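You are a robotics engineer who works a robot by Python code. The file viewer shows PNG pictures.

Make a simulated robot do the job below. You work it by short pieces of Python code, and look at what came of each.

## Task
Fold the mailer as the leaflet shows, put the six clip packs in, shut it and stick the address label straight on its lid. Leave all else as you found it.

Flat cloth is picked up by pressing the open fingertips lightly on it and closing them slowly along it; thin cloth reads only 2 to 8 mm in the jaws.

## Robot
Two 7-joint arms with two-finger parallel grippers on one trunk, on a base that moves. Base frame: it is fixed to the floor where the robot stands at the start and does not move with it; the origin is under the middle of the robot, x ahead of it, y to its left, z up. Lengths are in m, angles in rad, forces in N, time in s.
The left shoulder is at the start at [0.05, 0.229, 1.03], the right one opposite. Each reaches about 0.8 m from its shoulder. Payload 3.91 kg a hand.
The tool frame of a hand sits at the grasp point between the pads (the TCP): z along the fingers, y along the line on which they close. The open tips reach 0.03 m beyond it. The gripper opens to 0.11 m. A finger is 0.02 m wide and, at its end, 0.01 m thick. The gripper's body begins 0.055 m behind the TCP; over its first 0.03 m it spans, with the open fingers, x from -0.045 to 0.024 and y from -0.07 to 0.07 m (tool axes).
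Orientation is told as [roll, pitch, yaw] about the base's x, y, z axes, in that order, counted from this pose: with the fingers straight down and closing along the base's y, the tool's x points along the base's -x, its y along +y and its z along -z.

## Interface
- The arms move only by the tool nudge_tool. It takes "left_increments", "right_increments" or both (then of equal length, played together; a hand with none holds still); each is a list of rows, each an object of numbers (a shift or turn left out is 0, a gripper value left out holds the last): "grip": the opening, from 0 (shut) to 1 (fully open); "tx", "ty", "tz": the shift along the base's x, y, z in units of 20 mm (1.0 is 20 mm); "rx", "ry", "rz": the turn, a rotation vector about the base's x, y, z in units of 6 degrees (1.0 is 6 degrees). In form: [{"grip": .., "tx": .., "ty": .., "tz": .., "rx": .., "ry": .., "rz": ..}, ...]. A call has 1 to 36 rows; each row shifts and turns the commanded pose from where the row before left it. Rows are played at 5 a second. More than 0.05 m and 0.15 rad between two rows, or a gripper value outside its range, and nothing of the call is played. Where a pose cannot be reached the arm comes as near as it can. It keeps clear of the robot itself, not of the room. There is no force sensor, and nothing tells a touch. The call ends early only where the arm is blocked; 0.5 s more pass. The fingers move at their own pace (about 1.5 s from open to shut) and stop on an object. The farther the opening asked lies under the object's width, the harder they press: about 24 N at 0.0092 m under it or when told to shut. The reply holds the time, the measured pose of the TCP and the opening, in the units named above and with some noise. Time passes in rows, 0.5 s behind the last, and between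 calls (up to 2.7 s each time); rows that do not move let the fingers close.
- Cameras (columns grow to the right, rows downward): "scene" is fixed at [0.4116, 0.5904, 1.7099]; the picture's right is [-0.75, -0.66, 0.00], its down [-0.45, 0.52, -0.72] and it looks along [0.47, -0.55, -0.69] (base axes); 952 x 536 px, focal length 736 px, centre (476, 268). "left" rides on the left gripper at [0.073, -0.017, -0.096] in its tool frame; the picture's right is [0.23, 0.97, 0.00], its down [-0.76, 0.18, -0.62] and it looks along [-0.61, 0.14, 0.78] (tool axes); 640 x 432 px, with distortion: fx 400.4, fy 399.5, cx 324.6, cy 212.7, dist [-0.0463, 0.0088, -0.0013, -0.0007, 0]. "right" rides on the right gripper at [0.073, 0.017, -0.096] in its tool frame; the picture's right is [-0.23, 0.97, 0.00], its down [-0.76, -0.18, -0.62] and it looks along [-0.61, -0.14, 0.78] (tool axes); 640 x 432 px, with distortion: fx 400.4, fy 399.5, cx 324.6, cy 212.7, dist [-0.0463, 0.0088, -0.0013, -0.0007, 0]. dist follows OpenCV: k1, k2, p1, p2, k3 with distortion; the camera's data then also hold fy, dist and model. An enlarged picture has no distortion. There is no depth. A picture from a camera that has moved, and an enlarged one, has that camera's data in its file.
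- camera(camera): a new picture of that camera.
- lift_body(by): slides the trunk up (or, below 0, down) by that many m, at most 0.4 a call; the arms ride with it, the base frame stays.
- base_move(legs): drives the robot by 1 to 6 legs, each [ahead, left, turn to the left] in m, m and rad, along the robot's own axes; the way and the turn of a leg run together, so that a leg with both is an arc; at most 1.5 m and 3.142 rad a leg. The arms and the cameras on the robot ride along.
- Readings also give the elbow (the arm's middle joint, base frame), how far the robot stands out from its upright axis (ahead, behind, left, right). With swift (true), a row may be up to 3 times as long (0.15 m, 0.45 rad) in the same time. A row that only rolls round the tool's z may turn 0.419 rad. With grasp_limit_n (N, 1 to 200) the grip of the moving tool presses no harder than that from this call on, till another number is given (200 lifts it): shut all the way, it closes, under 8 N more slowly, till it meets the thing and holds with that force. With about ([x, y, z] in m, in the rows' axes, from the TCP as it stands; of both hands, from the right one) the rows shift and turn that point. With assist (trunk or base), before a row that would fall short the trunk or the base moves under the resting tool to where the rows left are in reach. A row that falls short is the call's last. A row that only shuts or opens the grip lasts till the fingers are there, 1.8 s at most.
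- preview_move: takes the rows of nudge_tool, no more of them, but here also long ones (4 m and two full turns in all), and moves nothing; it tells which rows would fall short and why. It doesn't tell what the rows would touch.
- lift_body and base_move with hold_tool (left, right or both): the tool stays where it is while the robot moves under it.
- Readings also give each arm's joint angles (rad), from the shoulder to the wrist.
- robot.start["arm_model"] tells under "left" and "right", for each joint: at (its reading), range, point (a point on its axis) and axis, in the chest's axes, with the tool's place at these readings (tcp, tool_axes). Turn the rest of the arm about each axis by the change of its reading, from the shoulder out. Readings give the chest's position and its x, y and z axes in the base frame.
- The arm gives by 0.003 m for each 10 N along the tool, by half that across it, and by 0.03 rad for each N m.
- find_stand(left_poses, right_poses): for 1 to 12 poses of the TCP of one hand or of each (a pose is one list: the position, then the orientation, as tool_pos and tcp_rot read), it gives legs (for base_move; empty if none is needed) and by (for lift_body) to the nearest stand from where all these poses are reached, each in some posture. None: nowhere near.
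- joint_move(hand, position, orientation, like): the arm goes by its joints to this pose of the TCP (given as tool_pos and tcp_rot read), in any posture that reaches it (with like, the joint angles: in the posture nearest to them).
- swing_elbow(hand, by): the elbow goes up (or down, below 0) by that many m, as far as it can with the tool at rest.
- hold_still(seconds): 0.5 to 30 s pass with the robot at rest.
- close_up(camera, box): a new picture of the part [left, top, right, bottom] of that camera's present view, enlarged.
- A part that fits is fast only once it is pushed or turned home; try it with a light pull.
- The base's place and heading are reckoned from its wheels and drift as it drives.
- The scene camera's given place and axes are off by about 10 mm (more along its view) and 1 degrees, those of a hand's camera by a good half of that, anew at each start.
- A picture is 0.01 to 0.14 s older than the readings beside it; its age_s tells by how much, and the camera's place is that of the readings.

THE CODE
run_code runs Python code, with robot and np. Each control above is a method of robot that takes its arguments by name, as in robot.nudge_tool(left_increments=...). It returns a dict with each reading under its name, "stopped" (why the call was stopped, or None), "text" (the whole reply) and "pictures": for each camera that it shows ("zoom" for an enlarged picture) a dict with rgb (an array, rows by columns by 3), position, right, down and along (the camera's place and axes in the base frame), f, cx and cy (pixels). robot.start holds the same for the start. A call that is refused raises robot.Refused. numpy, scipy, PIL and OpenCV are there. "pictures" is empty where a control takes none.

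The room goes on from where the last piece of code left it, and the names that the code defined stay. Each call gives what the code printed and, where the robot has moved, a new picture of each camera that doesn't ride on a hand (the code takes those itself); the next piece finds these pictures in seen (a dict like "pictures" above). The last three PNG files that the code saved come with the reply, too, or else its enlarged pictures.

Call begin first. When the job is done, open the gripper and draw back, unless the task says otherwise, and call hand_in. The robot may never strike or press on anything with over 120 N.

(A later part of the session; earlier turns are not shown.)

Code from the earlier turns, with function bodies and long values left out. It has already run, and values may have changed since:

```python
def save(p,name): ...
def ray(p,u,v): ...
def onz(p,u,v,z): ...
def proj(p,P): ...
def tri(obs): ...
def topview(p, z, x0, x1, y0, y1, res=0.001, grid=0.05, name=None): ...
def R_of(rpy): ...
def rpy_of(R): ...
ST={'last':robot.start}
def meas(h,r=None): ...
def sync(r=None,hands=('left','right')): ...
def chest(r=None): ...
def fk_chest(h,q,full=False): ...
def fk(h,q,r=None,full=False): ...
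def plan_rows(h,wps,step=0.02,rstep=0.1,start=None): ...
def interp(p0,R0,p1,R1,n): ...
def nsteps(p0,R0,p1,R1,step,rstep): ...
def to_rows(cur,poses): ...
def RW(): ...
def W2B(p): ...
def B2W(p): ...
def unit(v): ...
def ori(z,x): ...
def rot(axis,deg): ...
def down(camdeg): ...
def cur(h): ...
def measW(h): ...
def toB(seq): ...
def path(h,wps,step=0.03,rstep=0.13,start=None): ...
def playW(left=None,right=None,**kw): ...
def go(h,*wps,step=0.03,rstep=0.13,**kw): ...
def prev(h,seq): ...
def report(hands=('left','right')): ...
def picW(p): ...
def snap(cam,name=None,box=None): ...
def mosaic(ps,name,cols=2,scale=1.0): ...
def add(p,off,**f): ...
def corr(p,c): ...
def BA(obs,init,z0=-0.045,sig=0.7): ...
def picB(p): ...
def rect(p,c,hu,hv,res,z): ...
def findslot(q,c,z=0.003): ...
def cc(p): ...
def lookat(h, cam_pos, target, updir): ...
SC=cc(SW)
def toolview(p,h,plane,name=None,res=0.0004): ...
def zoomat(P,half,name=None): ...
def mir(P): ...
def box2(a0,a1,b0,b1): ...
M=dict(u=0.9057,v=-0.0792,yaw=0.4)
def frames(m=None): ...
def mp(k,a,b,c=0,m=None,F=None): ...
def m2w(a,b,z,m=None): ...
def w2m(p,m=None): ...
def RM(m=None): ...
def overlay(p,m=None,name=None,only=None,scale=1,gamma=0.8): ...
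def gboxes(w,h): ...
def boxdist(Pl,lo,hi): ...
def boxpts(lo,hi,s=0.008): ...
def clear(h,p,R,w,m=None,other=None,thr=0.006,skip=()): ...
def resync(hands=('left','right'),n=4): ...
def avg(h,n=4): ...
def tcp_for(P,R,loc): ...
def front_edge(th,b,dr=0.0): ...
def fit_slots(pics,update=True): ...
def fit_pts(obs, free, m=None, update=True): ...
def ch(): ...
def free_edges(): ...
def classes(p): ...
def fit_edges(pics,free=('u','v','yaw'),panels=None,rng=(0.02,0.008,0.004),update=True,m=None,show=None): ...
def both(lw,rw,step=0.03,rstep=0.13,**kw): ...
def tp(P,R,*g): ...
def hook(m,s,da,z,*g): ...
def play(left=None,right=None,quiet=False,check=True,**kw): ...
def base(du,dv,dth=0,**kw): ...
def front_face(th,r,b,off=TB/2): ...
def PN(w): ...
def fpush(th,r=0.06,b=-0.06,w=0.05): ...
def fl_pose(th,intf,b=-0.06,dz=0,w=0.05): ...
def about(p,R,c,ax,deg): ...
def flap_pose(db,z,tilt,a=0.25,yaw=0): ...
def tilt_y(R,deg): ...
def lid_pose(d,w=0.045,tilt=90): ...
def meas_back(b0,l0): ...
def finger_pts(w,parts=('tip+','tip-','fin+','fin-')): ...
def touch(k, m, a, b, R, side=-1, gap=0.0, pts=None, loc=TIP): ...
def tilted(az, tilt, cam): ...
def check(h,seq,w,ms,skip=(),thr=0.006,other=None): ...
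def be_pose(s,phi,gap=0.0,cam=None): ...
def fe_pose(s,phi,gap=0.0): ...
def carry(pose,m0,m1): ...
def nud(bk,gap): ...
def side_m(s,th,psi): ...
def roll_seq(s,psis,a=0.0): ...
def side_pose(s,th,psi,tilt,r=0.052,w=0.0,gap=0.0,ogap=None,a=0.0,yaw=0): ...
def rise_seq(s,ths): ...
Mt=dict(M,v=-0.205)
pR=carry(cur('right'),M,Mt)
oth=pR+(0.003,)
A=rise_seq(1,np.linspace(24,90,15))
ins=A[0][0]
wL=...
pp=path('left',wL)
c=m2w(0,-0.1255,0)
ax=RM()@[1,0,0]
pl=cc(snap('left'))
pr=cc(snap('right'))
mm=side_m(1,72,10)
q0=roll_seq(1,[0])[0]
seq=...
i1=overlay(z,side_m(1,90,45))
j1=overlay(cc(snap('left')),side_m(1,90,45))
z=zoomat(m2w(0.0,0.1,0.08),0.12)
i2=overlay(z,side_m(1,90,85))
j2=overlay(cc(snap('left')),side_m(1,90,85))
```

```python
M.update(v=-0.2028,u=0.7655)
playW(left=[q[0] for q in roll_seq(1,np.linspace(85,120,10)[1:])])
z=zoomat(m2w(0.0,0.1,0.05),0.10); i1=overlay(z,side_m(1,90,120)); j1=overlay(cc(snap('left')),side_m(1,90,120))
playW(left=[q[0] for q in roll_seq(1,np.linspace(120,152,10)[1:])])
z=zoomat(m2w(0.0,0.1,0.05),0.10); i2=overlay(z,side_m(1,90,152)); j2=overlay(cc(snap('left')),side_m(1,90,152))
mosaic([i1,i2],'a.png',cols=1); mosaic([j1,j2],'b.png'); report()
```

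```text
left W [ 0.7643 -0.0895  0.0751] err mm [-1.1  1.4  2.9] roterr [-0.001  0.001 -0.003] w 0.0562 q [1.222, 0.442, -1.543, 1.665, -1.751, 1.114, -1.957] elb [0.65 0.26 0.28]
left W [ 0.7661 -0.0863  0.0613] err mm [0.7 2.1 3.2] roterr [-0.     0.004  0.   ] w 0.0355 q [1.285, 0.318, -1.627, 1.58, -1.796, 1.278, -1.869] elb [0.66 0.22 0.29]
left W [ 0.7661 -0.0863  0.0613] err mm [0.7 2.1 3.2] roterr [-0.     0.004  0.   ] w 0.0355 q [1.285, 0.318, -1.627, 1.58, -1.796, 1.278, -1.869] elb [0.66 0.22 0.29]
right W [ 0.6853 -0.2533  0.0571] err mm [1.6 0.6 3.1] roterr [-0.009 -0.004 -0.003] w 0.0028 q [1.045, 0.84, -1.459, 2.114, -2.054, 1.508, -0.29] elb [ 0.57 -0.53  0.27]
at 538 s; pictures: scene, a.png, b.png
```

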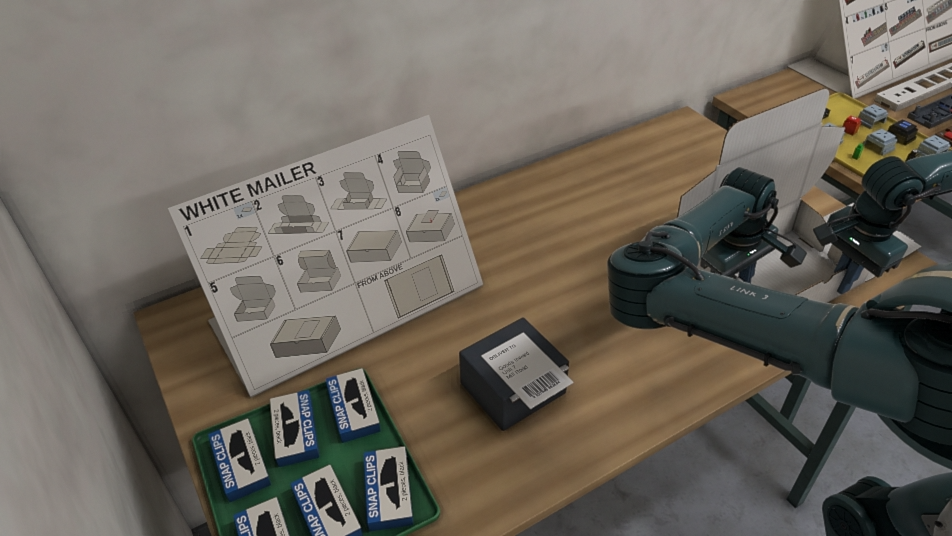

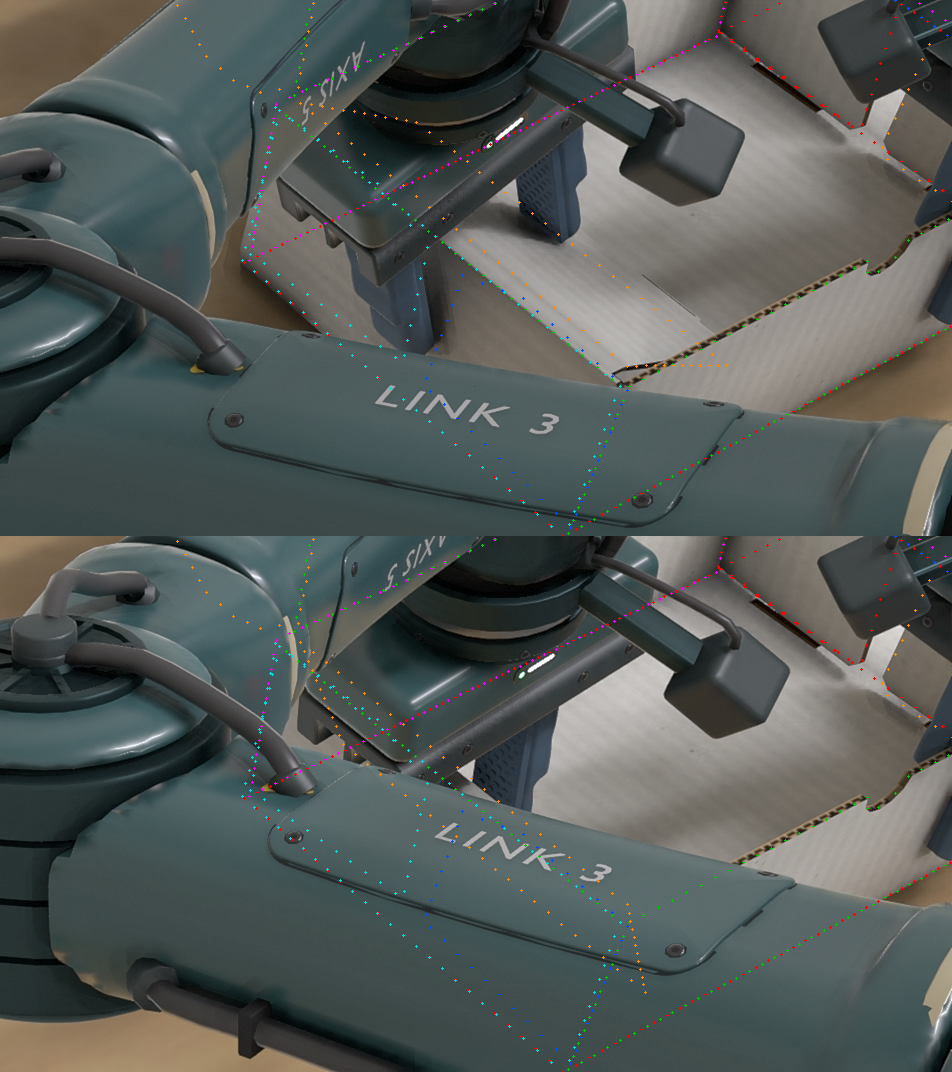

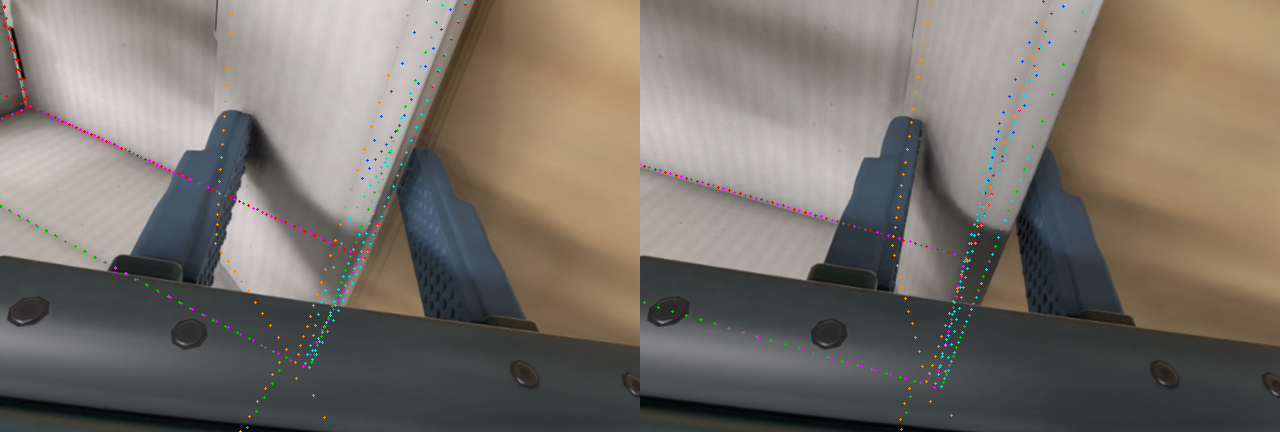

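```python
playW(left=[q[0] for q in roll_seq(1,np.linspace(152,180,12)[1:])],grasp_limit_n=30)
j1=overlay(cc(snap('left')),side_m(1,90,180))
pL=cur('left'); playW(left=[pL+(0.0,)]); ST['last']=robot.hold_still(seconds=1); report()
j2=overlay(cc(snap('left')),side_m(1,90,180))
playW(left=[pL+(g,) for g in (0.12,0.16,0.2,0.25,0.3,0.3)]); 
pl=cc(snap('left')); j3=overlay(pl,side_m(1,90,180)); mosaic([j1,j2,j3,pl],'b.png')
```

```text
left W [ 0.766  -0.0829  0.0578] err mm [ 0.6 -2.2  7. ] roterr [-0.031 -0.001 -0.003] w 0.0235 q [1.314, 0.255, -1.67, 1.538, -1.808, 1.37, -1.833] elb [0.67 0.2  0.3 ]
left W [ 0.7659 -0.0825  0.0578] err mm [ 0.5 -1.8  7. ] roterr [-0.029 -0.002 -0.001] w 0.0235 q [1.316, 0.255, -1.672, 1.539, -1.81, 1.372, -1.831] elb [0.67 0.2  0.3 ]
left W [ 0.7659 -0.0824  0.0578] err mm [ 0.5 -1.7  7. ] roterr [-0.029 -0.002 -0.001] w 0.0235 q [1.316, 0.253, -1.672, 1.539, -1.81, 1.374, -1.829] elb [0.67 0.2  0.3 ]
right W [ 0.6858 -0.2519  0.0543] err mm [2.1 2.  0.3] roterr [-0.005 -0.005  0.001] w 0.0028 q [1.044, 0.836, -1.459, 2.114, -2.056, 1.503, -0.293] elb [ 0.58 -0.53  0.27]
left W [ 0.7634 -0.0802  0.0522] err mm [-2.   0.4  1.4] roterr [-0.009  0.008 -0.002] w 0.034 q [1.312, 0.248, -1.682, 1.527, -1.808, 1.384, -1.834] elb [0.67 0.2  0.3 ]
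at 544 s; pictures: scene, b.png
```

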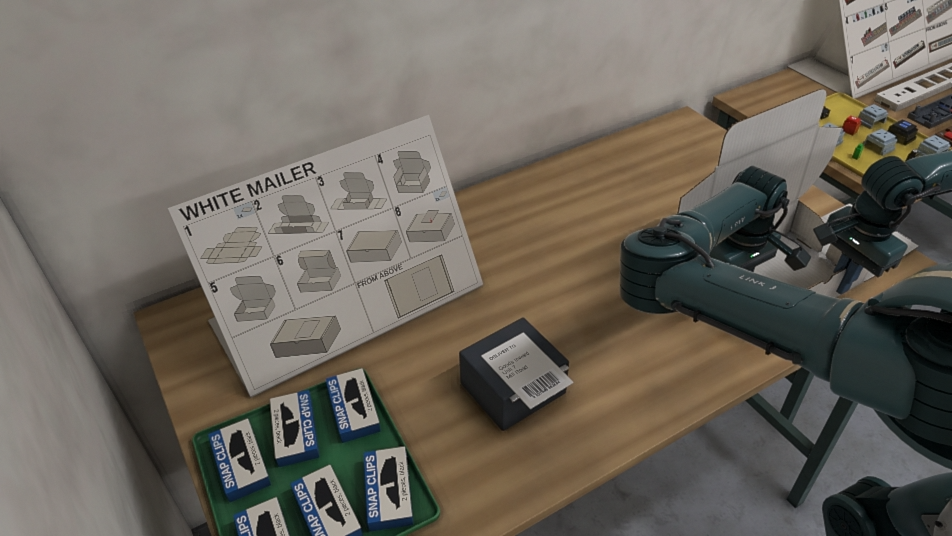

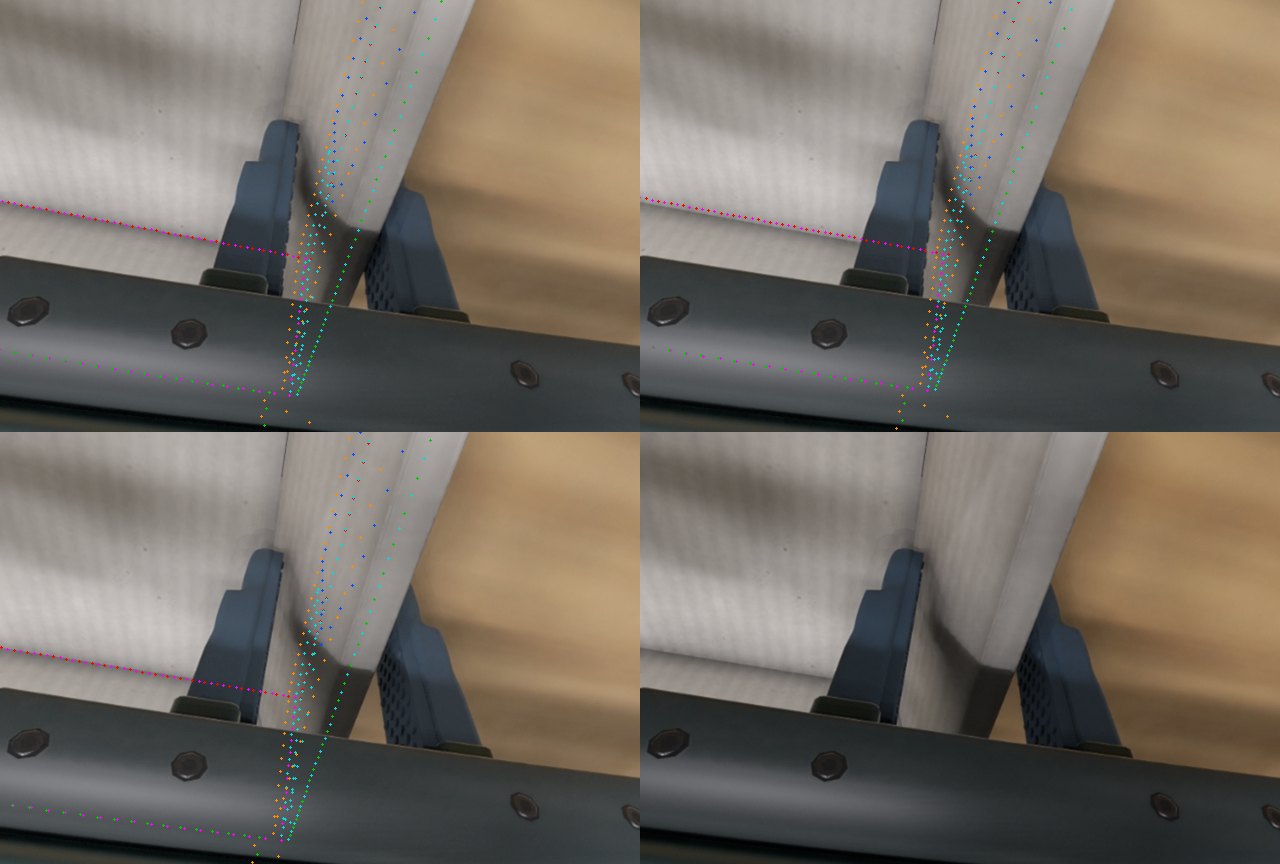

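```python
pz=cc(snap('left',box=[200,0,520,216])); overlay(pz,side_m(1,90,160),name='a.png',gamma=1.0)
print(robot.swing_elbow(hand='left',by=-0.10)['text'])
ST['last']=robot.hold_still(seconds=0.5); report()
z=zoomat(m2w(-0.02,0.11,0.04),0.07); overlay(z,side_m(1,90,160),name='b.png')
```

```text
time_s: 545.0
left_tool_pos: [0.7013, -0.3128, 0.8521]
left_tcp_rot: [-0.005, 0.006, -0.315]
left_width: 0.034
left_joint angles: [0.923, 0.188, -1.171, 1.527, -2.222, 1.749, -2.002]
left_elbow: [0.6506, -0.02, 1.0015]
right_tool_pos: [0.5735, -0.4521, 0.8551]
right_tcp_rot: [0.038, -0.002, -1.88]
right_width: 0.0028
right_joint angles: [1.045, 0.841, -1.456, 2.115, -2.049, 1.501, -0.3]
right_elbow: [0.3805, -0.6832, 1.0742]
trunk travel left (down, up): [-0.401, 0.102]
robot x, y, heading: [0.2843, -0.1842, -0.307]
stands out: [0.483, 0.295, 0.335, 0.508]
chest position: [0.284, -0.1843, 1.1814]
chest axes: [[0.9527, -0.304, 0.0001], [0.304, 0.9527, 0.0], [-0.0001, 0.0001, 1.0]]
left W [ 0.7637 -0.0802  0.0526] err mm [-1.7  0.4  1.8] roterr [-0.005  0.005 -0.001] w 0.034 q [0.923, 0.188, -1.171, 1.527, -2.224, 1.749, -2.002] elb [0.62 0.18 0.2 ]
right W [ 0.6853 -0.2522  0.0555] err mm [1.7 1.7 1.5] roterr [-0.002 -0.005  0.006] w 0.0028 q [1.045, 0.841, -1.456, 2.115, -2.051, 1.501, -0.3] elb [ 0.57 -0.53  0.27]
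at 546 s; pictures: scene, a.png, b.png
```

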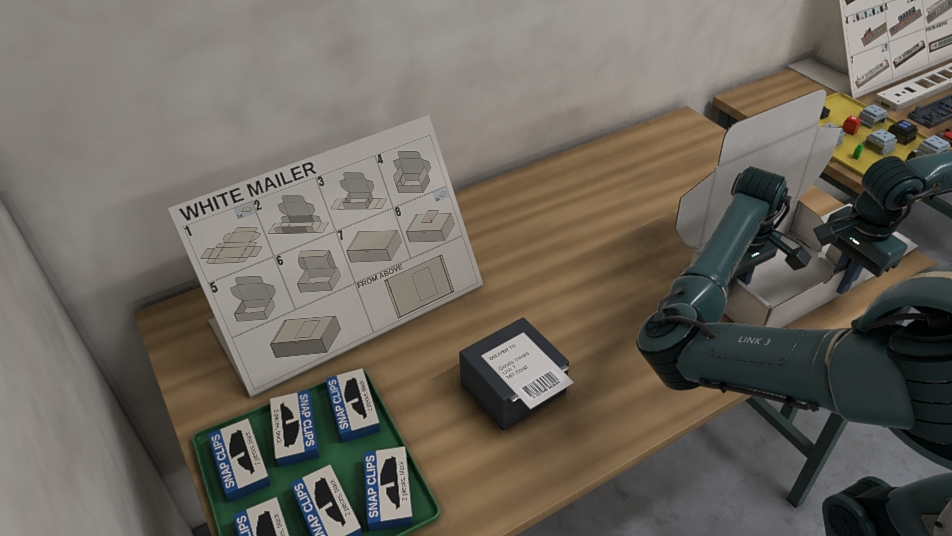

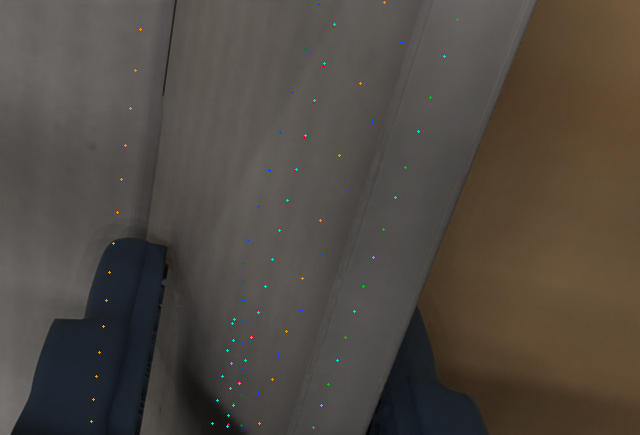

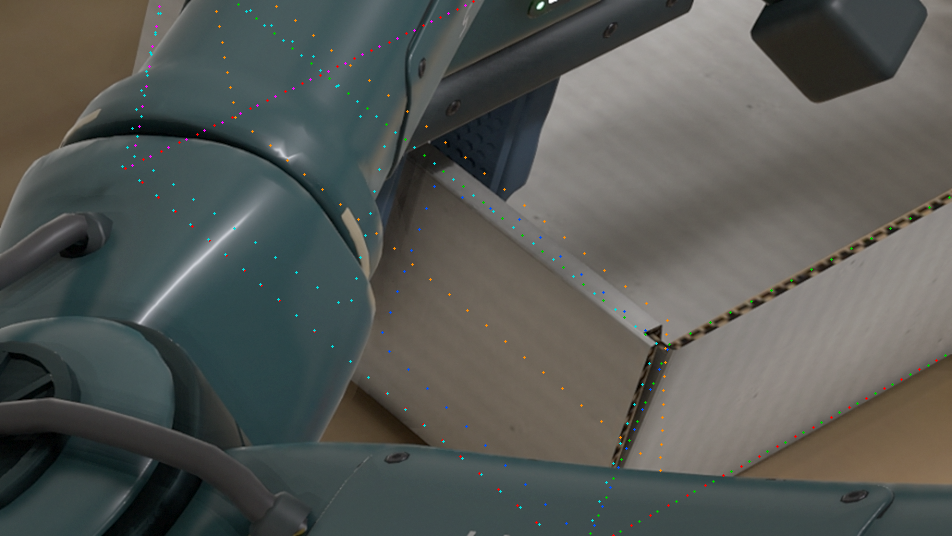

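```python
def sq(s,bo,w,z,a=0.0,tilt=0):
    R=tilted(s*90,tilt,s); return (tcp_for(m2w(a,s*bo,z),R,[0,s*w/2,0.03]),R,w/0.11)
playW(left=[sq(1,b,w,0.021) for b,w in ((0.137,0.036),(0.135,0.038),(0.134,0.040),(0.134,0.040))])
playW(left=[sq(1,0.134,0.040,z) for z in np.linspace(0.021,0.006,6)[1:]])
j1=cc(snap('left'))
playW(left=[sq(1,b,w,z) for b,w,z in zip(np.interp(range(14),[0,3,13],[0.133,0.1275,0.127]),np.linspace(0.036,0.007,14),np.linspace(0.006,0.009,14))])
ST['last']=robot.hold_still(seconds=1); report()
j2=cc(snap('left')); mosaic([overlay(j1,side_m(1,90,166)),overlay(j2,side_m(1,90,180))],'a.png')
```

```text
left W [ 0.7654 -0.0865  0.052 ] err mm [-0.   2.3  1. ] roterr [0.002 0.    0.   ] w 0.0405 q [0.93, 0.169, -1.185, 1.508, -2.229, 1.745, -1.993] elb [0.63 0.18 0.2 ]
left W [ 0.7642 -0.0875  0.04  ] err mm [-1.2  1.3  4. ] roterr [0.002 0.    0.   ] w 0.0405 q [0.916, 0.168, -1.201, 1.487, -2.241, 1.714, -2.0] elb [0.62 0.18 0.2 ]
left W [ 0.764  -0.0781  0.0402] err mm [-1.4  1.2  1.2] roterr [-0.011  0.005  0.001] w 0.0114 q [0.899, 0.194, -1.175, 1.511, -2.241, 1.719, -2.019] elb [0.62 0.19 0.19]
left W [ 0.764  -0.0778  0.0399] err mm [-1.4  1.5  0.9] roterr [-0.005  0.005  0.   ] w 0.0102 q [0.901, 0.192, -1.176, 1.51, -2.243, 1.723, -2.019] elb [0.62 0.18 0.2 ]
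right W [ 0.6858 -0.2525  0.0566] err mm [2.1 1.4 2.6] roterr [-0.001 -0.003 -0.   ] w 0.0028 q [1.044, 0.841, -1.457, 2.115, -2.053, 1.501, -0.295] elb [ 0.57 -0.53  0.27]
at 553 s; pictures: scene, a.png
```

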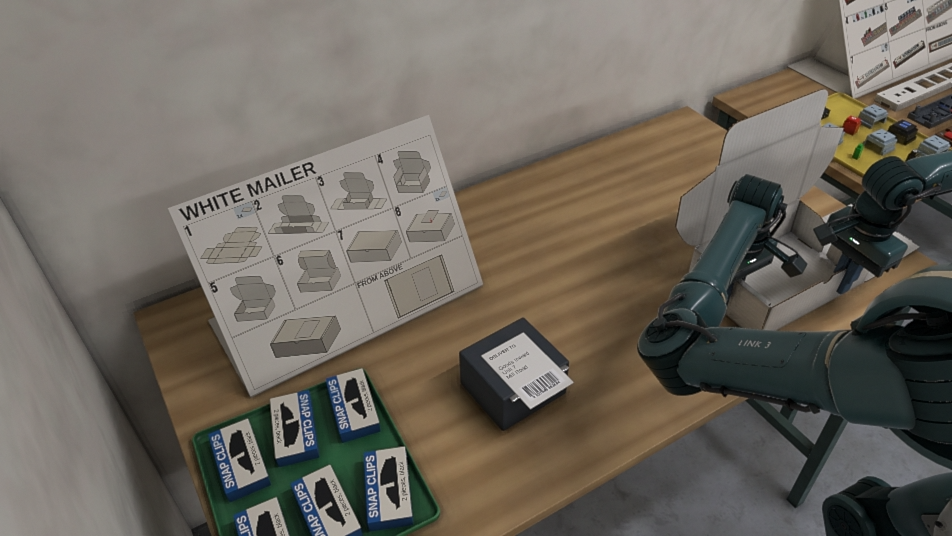

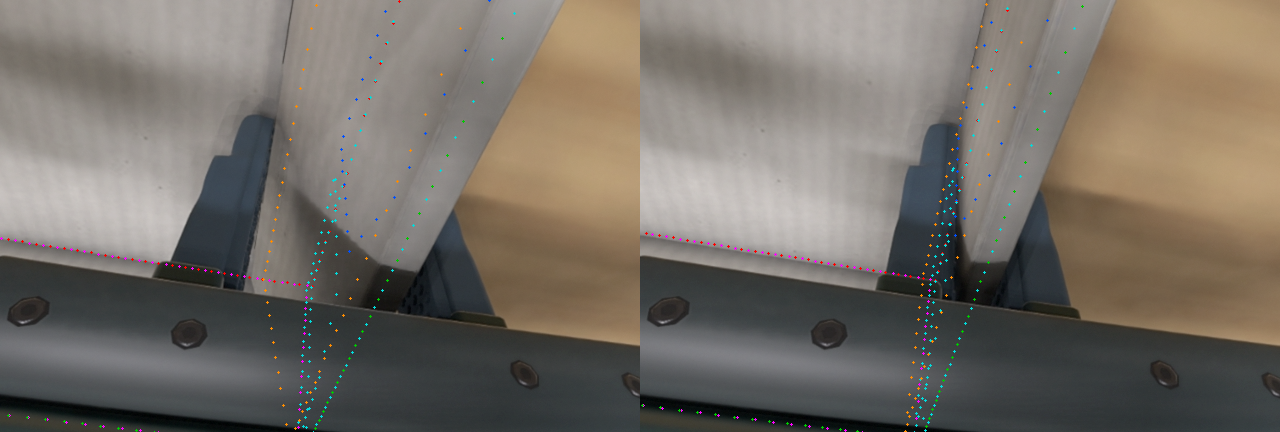

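```python
pL=cur('left'); playW(left=[pL+(0.0,)]); ST['last']=robot.hold_still(seconds=1); report(('left',))
playW(left=[pL+(g,) for g in (0.12,0.16,0.2,0.25,0.3,0.35,0.35)]); robot.hold_still(seconds=2)
pl=cc(snap('left')); pz=cc(snap('left',box=[200,0,520,216])); mosaic([overlay(pl,side_m(1,90,180)),overlay(pz,side_m(1,90,180),only=['base'])],'a.png')
z=zoomat(m2w(-0.02,0.11,0.04),0.07); overlay(z,side_m(1,90,180),name='b.png')
```

```text
left W [ 0.7641 -0.0774  0.0396] err mm [-1.3  1.9  0.6] roterr [-0.     0.003  0.002] w 0.0087 q [0.901, 0.192, -1.178, 1.51, -2.244, 1.724, -2.016] elb [0.62 0.18 0.2 ]
left W [ 0.7639 -0.0773  0.0396] err mm [-1.4  2.   0.6] roterr [-0.     0.003  0.002] w 0.0087 q [0.901, 0.192, -1.178, 1.51, -2.244, 1.724, -2.016] elb [0.62 0.18 0.2 ]
left W [ 0.7645 -0.0774  0.0398] err mm [-0.9  1.9  0.8] roterr [0.001 0.005 0.002] w 0.039 q [0.902, 0.192, -1.178, 1.508, -2.243, 1.726, -2.018] elb [0.62 0.19 0.2 ]
at 560 s; pictures: scene, a.png, b.png
```

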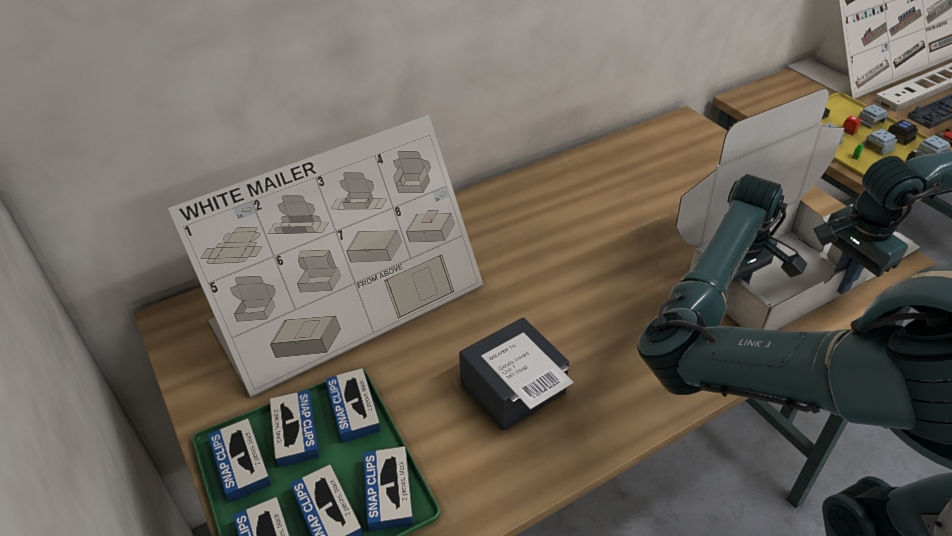

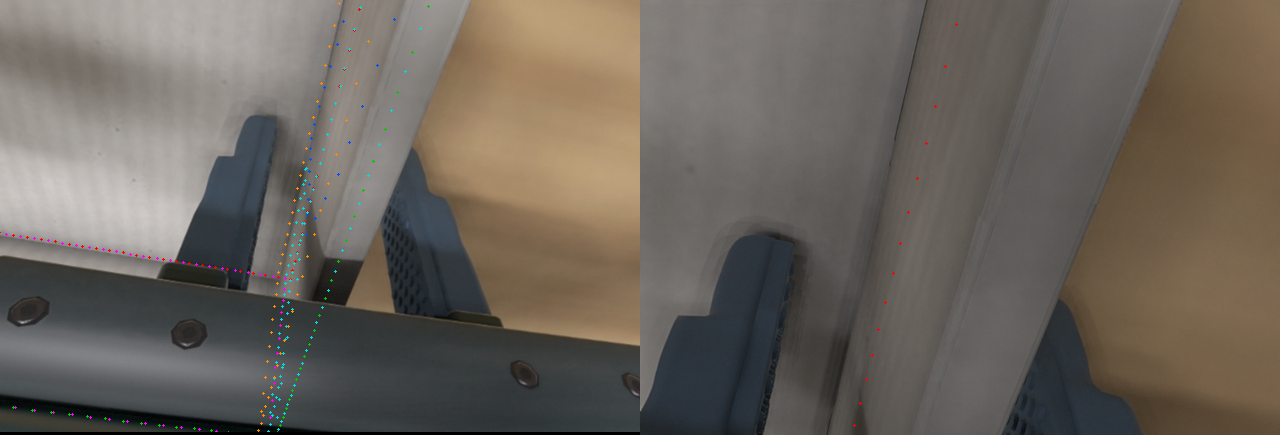

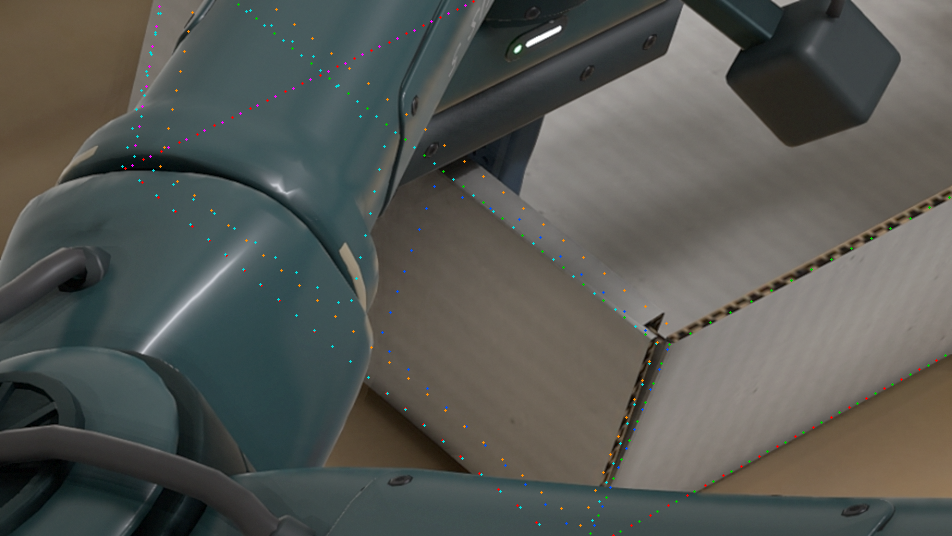

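```python
M.update(side_m(1,90,180)); M.update(feL=90,beL=90)
go('left',(cur('left')[0]+[0,0,0.10],),step=0.015)
go('left',([0.70,0.20,0.22],down(220)))
Mt=dict(M,v=-0.08); pR=carry(cur('right'),M,Mt)
go('right',(cur('right')[0]+[0,0,0.001],),(pR[0]+[0,0,0.001],pR[1]),pR,step=0.007); M.update(Mt)
playW(right=[pR+(0.35,)]); robot.hold_still(seconds=0.7)
go('right',(pR[0]+[0,0,0.09],),([0.70,-0.33,0.20],down(130)))
# look at the inside of the left wall from the right side of the box
go('left',([0.70,0.10,0.20],down(270)),tp(m2w(-0.01,0.02,0.10),RM()@down(270),1.0)); robot.hold_still(seconds=1)
pl=cc(snap('left')); overlay(pl,name='a.png',scale=1.5,only=['base'])
z=zoomat(m2w(0.0,0.0,0.10),0.2); overlay(z,name='b.png');
```

```text
left W [ 0.7651 -0.0789  0.1405] err mm [-0.3  0.4  1.5] roterr [0.001 0.005 0.002] w 0.039 q [1.21, 0.239, -1.29, 1.613, -1.915, 1.766, -1.855] elb [0.66 0.2  0.28]
left W [0.6991 0.2005 0.2229] err mm [-0.9  0.5  2.9] roterr [-0.006 -0.     0.003] w 0.039 q [1.279, 1.182, -1.122, 2.133, -1.564, 1.773, -1.52] elb [0.51 0.42 0.35]
right W [ 0.6845 -0.1308  0.0563] err mm [0.8 0.3 2.3] roterr [-0.001 -0.005 -0.004] w 0.0028 q [1.075, 0.438, -1.494, 1.95, -2.079, 1.606, -0.077] elb [ 0.64 -0.43  0.24]
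right W [ 0.6848 -0.1307  0.0563] err mm [1.1 0.4 2.3] roterr [ 0.004  0.003 -0.005] w 0.0387 q [1.073, 0.44, -1.489, 1.946, -2.072, 1.602, -0.082] elb [ 0.64 -0.43  0.24]
right W [ 0.7015 -0.3307  0.2023] err mm [ 1.5 -0.7  2.3] roterr [0.002 0.003 0.002] w 0.0387 q [1.328, 1.086, -1.257, 2.161, -1.606, 1.714, -1.208] elb [ 0.54 -0.58  0.35]
left W [ 0.7545 -0.0579  0.1284] err mm [-1.   2.1 -1.6] roterr [ 0.004 -0.001  0.001] w 0.11 q [1.229, 0.326, -1.368, 1.696, -1.885, 1.696, -0.258] elb [0.66 0.23 0.29]
at 577 s; pictures: scene, a.png, b.png
```

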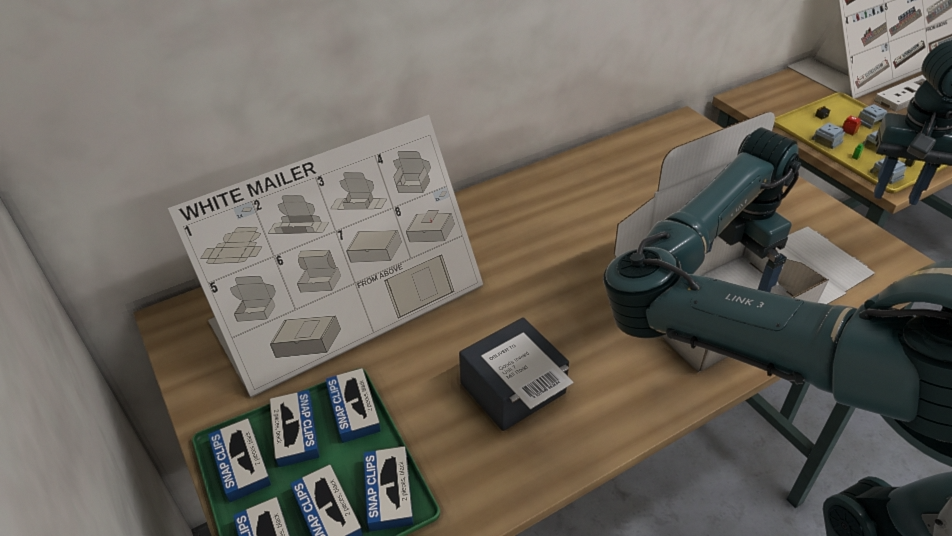

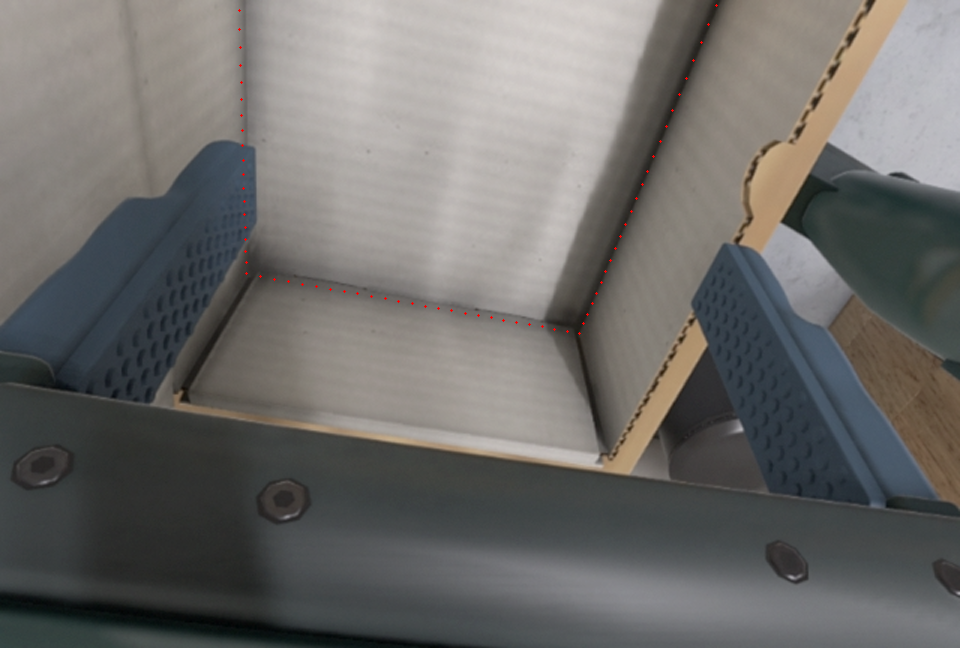

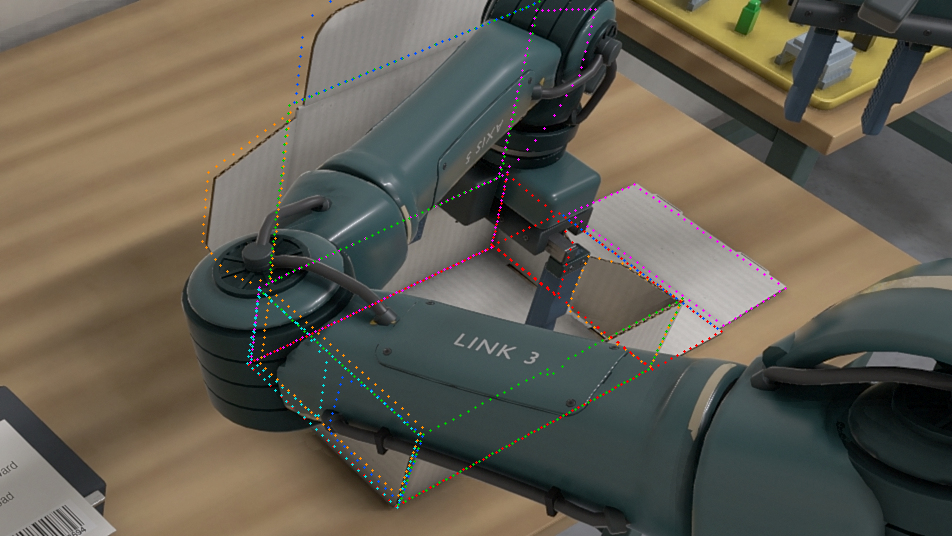

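```python
pr=cc(snap('right'))
fit_edges([z,pr,pl],free=('u','v','yaw'),panels=['inR','outR','base'],rng=(0.006,0.004))
fit_edges([z],free=('back',),panels=['lid','tuck','flL','flR'],rng=(0.012,0.006,0.004))
Rg=RM()@rot([0,1,0],-2)@down(-90); gp=m2w(-0.0795-0.0008,0.05,0.024)
wL=[tp(m2w(-0.08,0.05,0.115),Rg,0.35),tp(gp,Rg)]
pp=path('left',wL); check('left',pp[2:],0.04,[M]*len(pp),thr=0.008)
go('left',wL[0]); robot.hold_still(seconds=0.7); go('left',wL[1],step=0.015)
pL=cur('left'); playW(left=[pL+(0.0,)],grasp_limit_n=25); robot.hold_still(seconds=1)
oth=pL+(0.003,)
A=rise_seq(-1,np.linspace(24,90,15)); Bq=roll_seq(-1,np.linspace(0,160,21)); ins=A[0][0]
for q,m,w in A+Bq:
    c=clear('right',q[0],q[1],w,m,other=oth,thr=0.005,skip=['inR','outR'])
    if c: print(c)
wR=[([0.74,-0.38,0.18],ins[1],0.0),(ins[0]+[0,-0.037,0.04],ins[1]),(ins[0]+[0,-0.035,-0.003],ins[1]),(ins[0]+[0,0,-0.003],ins[1])]
pp=path('right',wR); check('right',pp,0.0,[M]*len(pp),thr=0.007,other=oth); print(prev('right',pp+[q[0] for q in A+Bq]))
print(wR[2][0], wR[2][0]-0.19*ins[1][:,2])
print('other table', [onz(SC,u,v,0.0) for u,v in [(713,97),(896,205)]])
```

```text
fit {'u': 0.7632, 'v': -0.0808, 'yaw': 0.3566} n 70 med 0.51 {'base': 1, 'outR': 9, 'inR': 48}
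fit {'back': 86.9495} n 27 med 0.62 {'lid': 1, 'tuck': 7, 'flL': 16}
left W [ 0.6815 -0.0293  0.1451] err mm [-0.4  2.   0.1] roterr [-0.004 -0.002  0.006] w 0.0408 q [1.201, 0.466, -1.361, 2.063, -1.885, 1.749, -0.037] elb [0.64 0.27 0.29]
left W [ 0.6797 -0.0311  0.0531] err mm [-1.9  0.2 -0.9] roterr [-0.001  0.002  0.003] w 0.0385 q [1.058, 0.471, -1.501, 1.962, -2.087, 1.583, -0.098] elb [0.63 0.27 0.24]
left W [ 0.6798 -0.031   0.0532] err mm [-1.8  0.3 -0.8] roterr [-0.002  0.001  0.002] w 0.0026 q [1.058, 0.471, -1.501, 1.963, -2.089, 1.583, -0.098] elb [0.63 0.27 0.24]
every row is in reach
[ 0.759  -0.394   0.0541] [ 0.7222 -0.5348  0.1763]
other table [array([ 1.2817, -0.5474,  0.    ]), array([ 0.797 , -0.5575,  0.    ])]
at 583 s; pictures: scene
```

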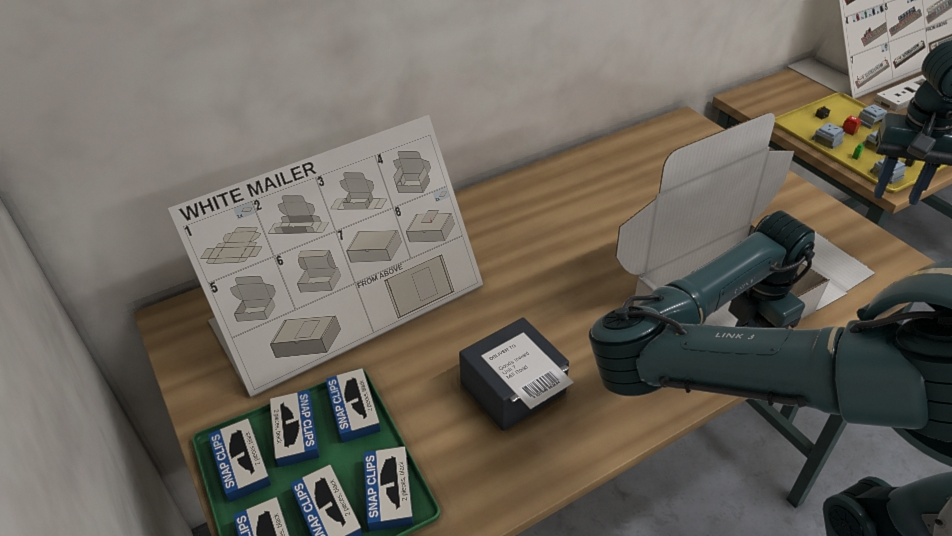

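```python
c=m2w(0,0.1255,0); ax=RM()@[-1,0,0]
playW(left=[about(*pL,c,ax,d) for d in np.linspace(0,11.5,12)[1:]])
go('right',wR[0],wR[1])
pr=cc(snap('right')); z=zoomat(m2w(0.0,-0.15,0.08),0.14); mosaic([overlay(z,dict(M,outR=24)),overlay(pr,dict(M,outR=24))],'a.png',cols=1)
```

```text
left W [ 0.6818 -0.0172  0.0697] err mm [0.3 1.8 1.7] roterr [-0.001  0.001  0.001] w 0.0025 q [1.018, 0.634, -1.414, 2.065, -2.04, 1.414, -0.182] elb [0.6  0.31 0.25]
right W [ 0.761  -0.3939  0.0987] err mm [2.  2.1 1.6] roterr [ 0.002 -0.003 -0.002] w 0.0 q [0.737, 1.328, -1.098, 1.674, -0.867, 0.909, -3.012] elb [ 0.45 -0.61  0.32]
at 588 s; pictures: scene, a.png
```

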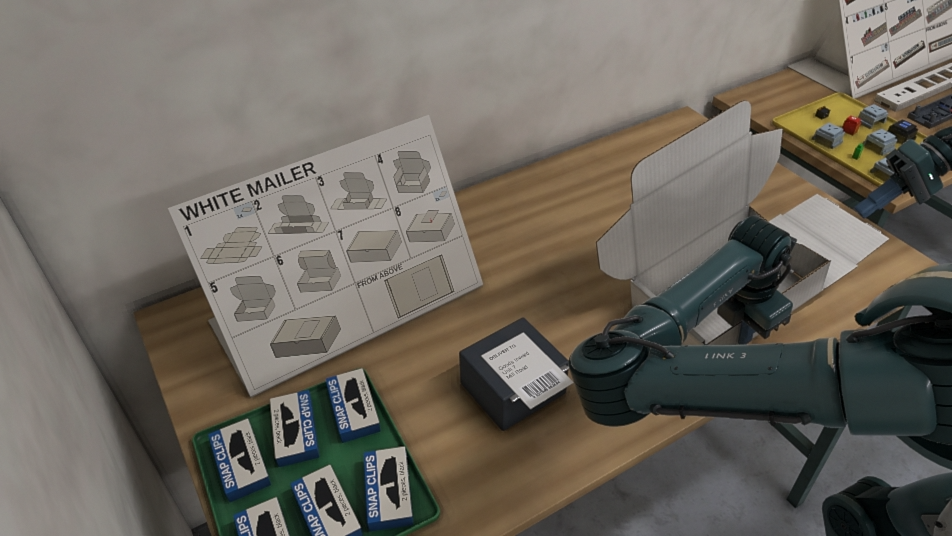

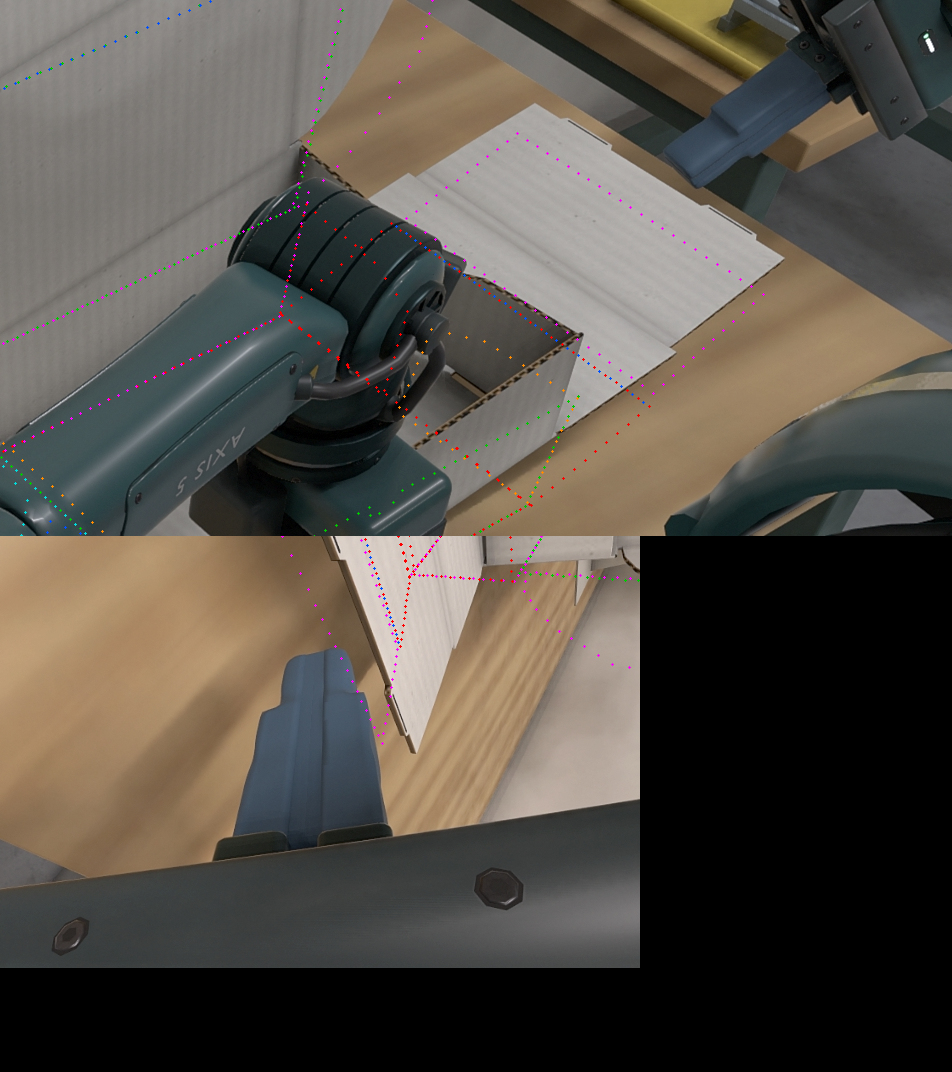

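```python
go('right',wR[2],wR[3],step=0.01)
playW(left=[about(*pL,c,ax,d) for d in np.linspace(11.5,0,12)[1:]])
playW(right=[q[0] for q in rise_seq(-1,np.linspace(24,75,14))])
pl=cc(snap('left')); pr=cc(snap('right')); z=zoomat(m2w(0.0,-0.1,0.08),0.14); mm=side_m(-1,72,10)
overlay(z,mm,name='a.png'); mosaic([overlay(pl,mm),overlay(pr,mm)],'b.png')
```

```text
right W [ 0.7606 -0.3575  0.0554] err mm [1.5 1.6 1.3] roterr [ 0.002 -0.002 -0.002] w 0.0 q [0.421, 1.154, -0.771, 1.667, -1.112, 0.909, -2.908] elb [ 0.45 -0.59  0.26]
left W [ 0.6819 -0.029   0.0535] err mm [ 0.3  2.4 -0.5] roterr [ 0.002 -0.003  0.006] w 0.0025 q [1.08, 0.469, -1.51, 1.967, -2.075, 1.585, -0.084] elb [0.63 0.27 0.25]
right W [ 0.7626 -0.2749  0.147 ] err mm [0.3 0.5 1.9] roterr [-0.    -0.001  0.   ] w 0.0 q [0.609, 1.054, -0.756, 1.806, -1.133, 1.059, -2.723] elb [ 0.49 -0.58  0.26]
at 596 s; pictures: scene, a.png, b.png
```

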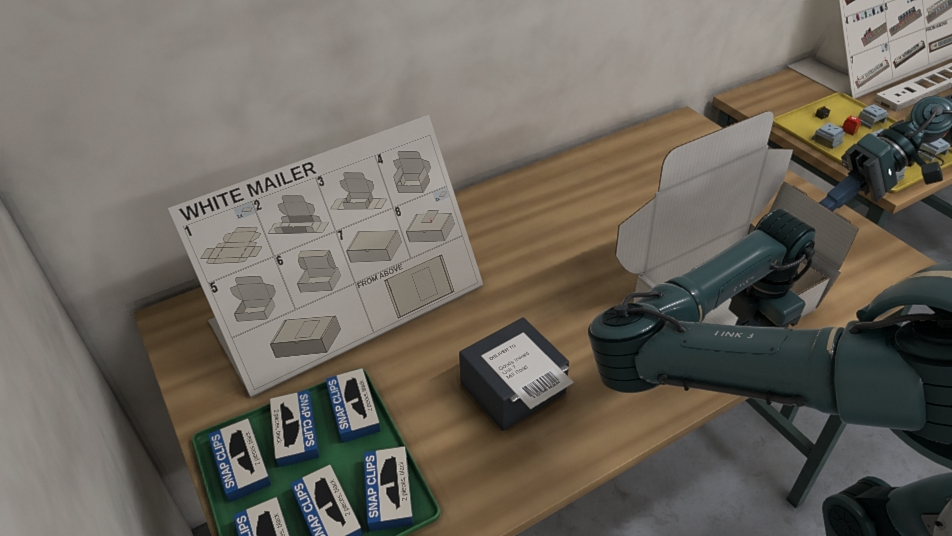

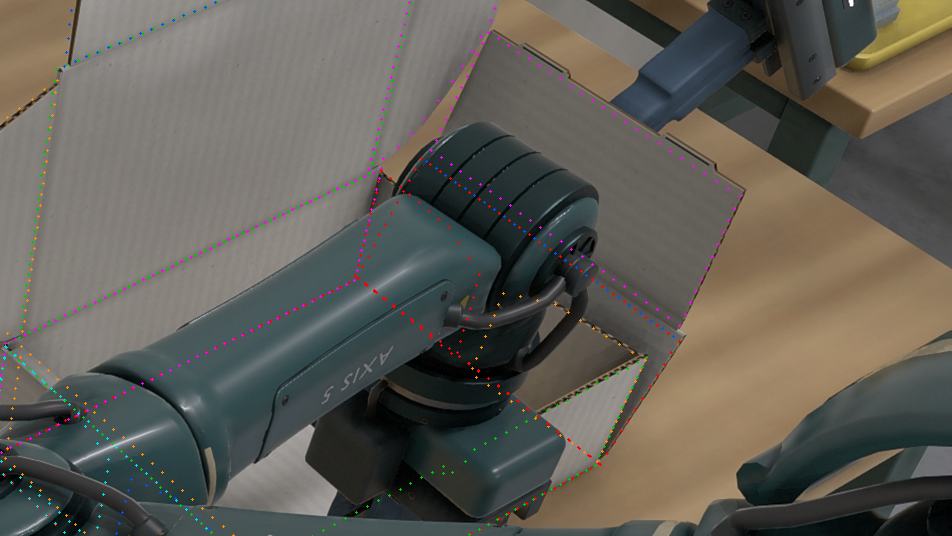

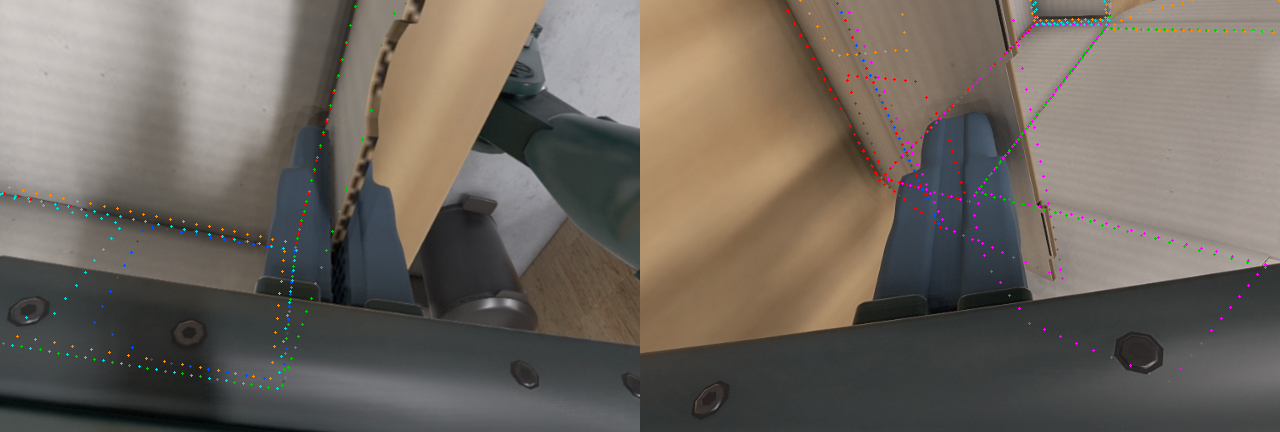

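```python
q0=roll_seq(-1,[0])[0]
seq=[q[0] for q in rise_seq(-1,np.linspace(75,90,5)[1:])]+[side_pose(-1,90,0,58,w=ww)[0] for ww in np.linspace(0,q0[2],4)[1:]]+[q[0] for q in roll_seq(-1,np.linspace(0,80,22)[1:])]
playW(right=seq)
z=zoomat(m2w(0.0,-0.1,0.08),0.10); i1=overlay(z,side_m(-1,90,80)); j1=overlay(cc(snap('right')),side_m(-1,90,80))
playW(right=[q[0] for q in roll_seq(-1,np.linspace(80,105,8)[1:])])
z=zoomat(m2w(0.0,-0.1,0.08),0.10); i2=overlay(z,side_m(-1,90,105)); j2=overlay(cc(snap('right')),side_m(-1,90,105))
mosaic([i1,i2],'a.png',cols=1); mosaic([j1,j2],'b.png')
```

```text
right W [ 0.7647 -0.1996  0.0945] err mm [0.7 0.4 3.2] roterr [ 0.003  0.004 -0.003] w 0.0779 q [0.796, 0.813, -1.004, 1.796, -1.574, 1.147, -2.414] elb [ 0.55 -0.53  0.23]
right W [ 0.7643 -0.193   0.0815] err mm [0.4 0.7 2.5] roterr [ 0.     0.001 -0.004] w 0.066 q [0.869, 0.75, -1.091, 1.801, -1.737, 1.241, -2.271] elb [ 0.57 -0.51  0.24]
at 604 s; pictures: scene, a.png, b.png
```

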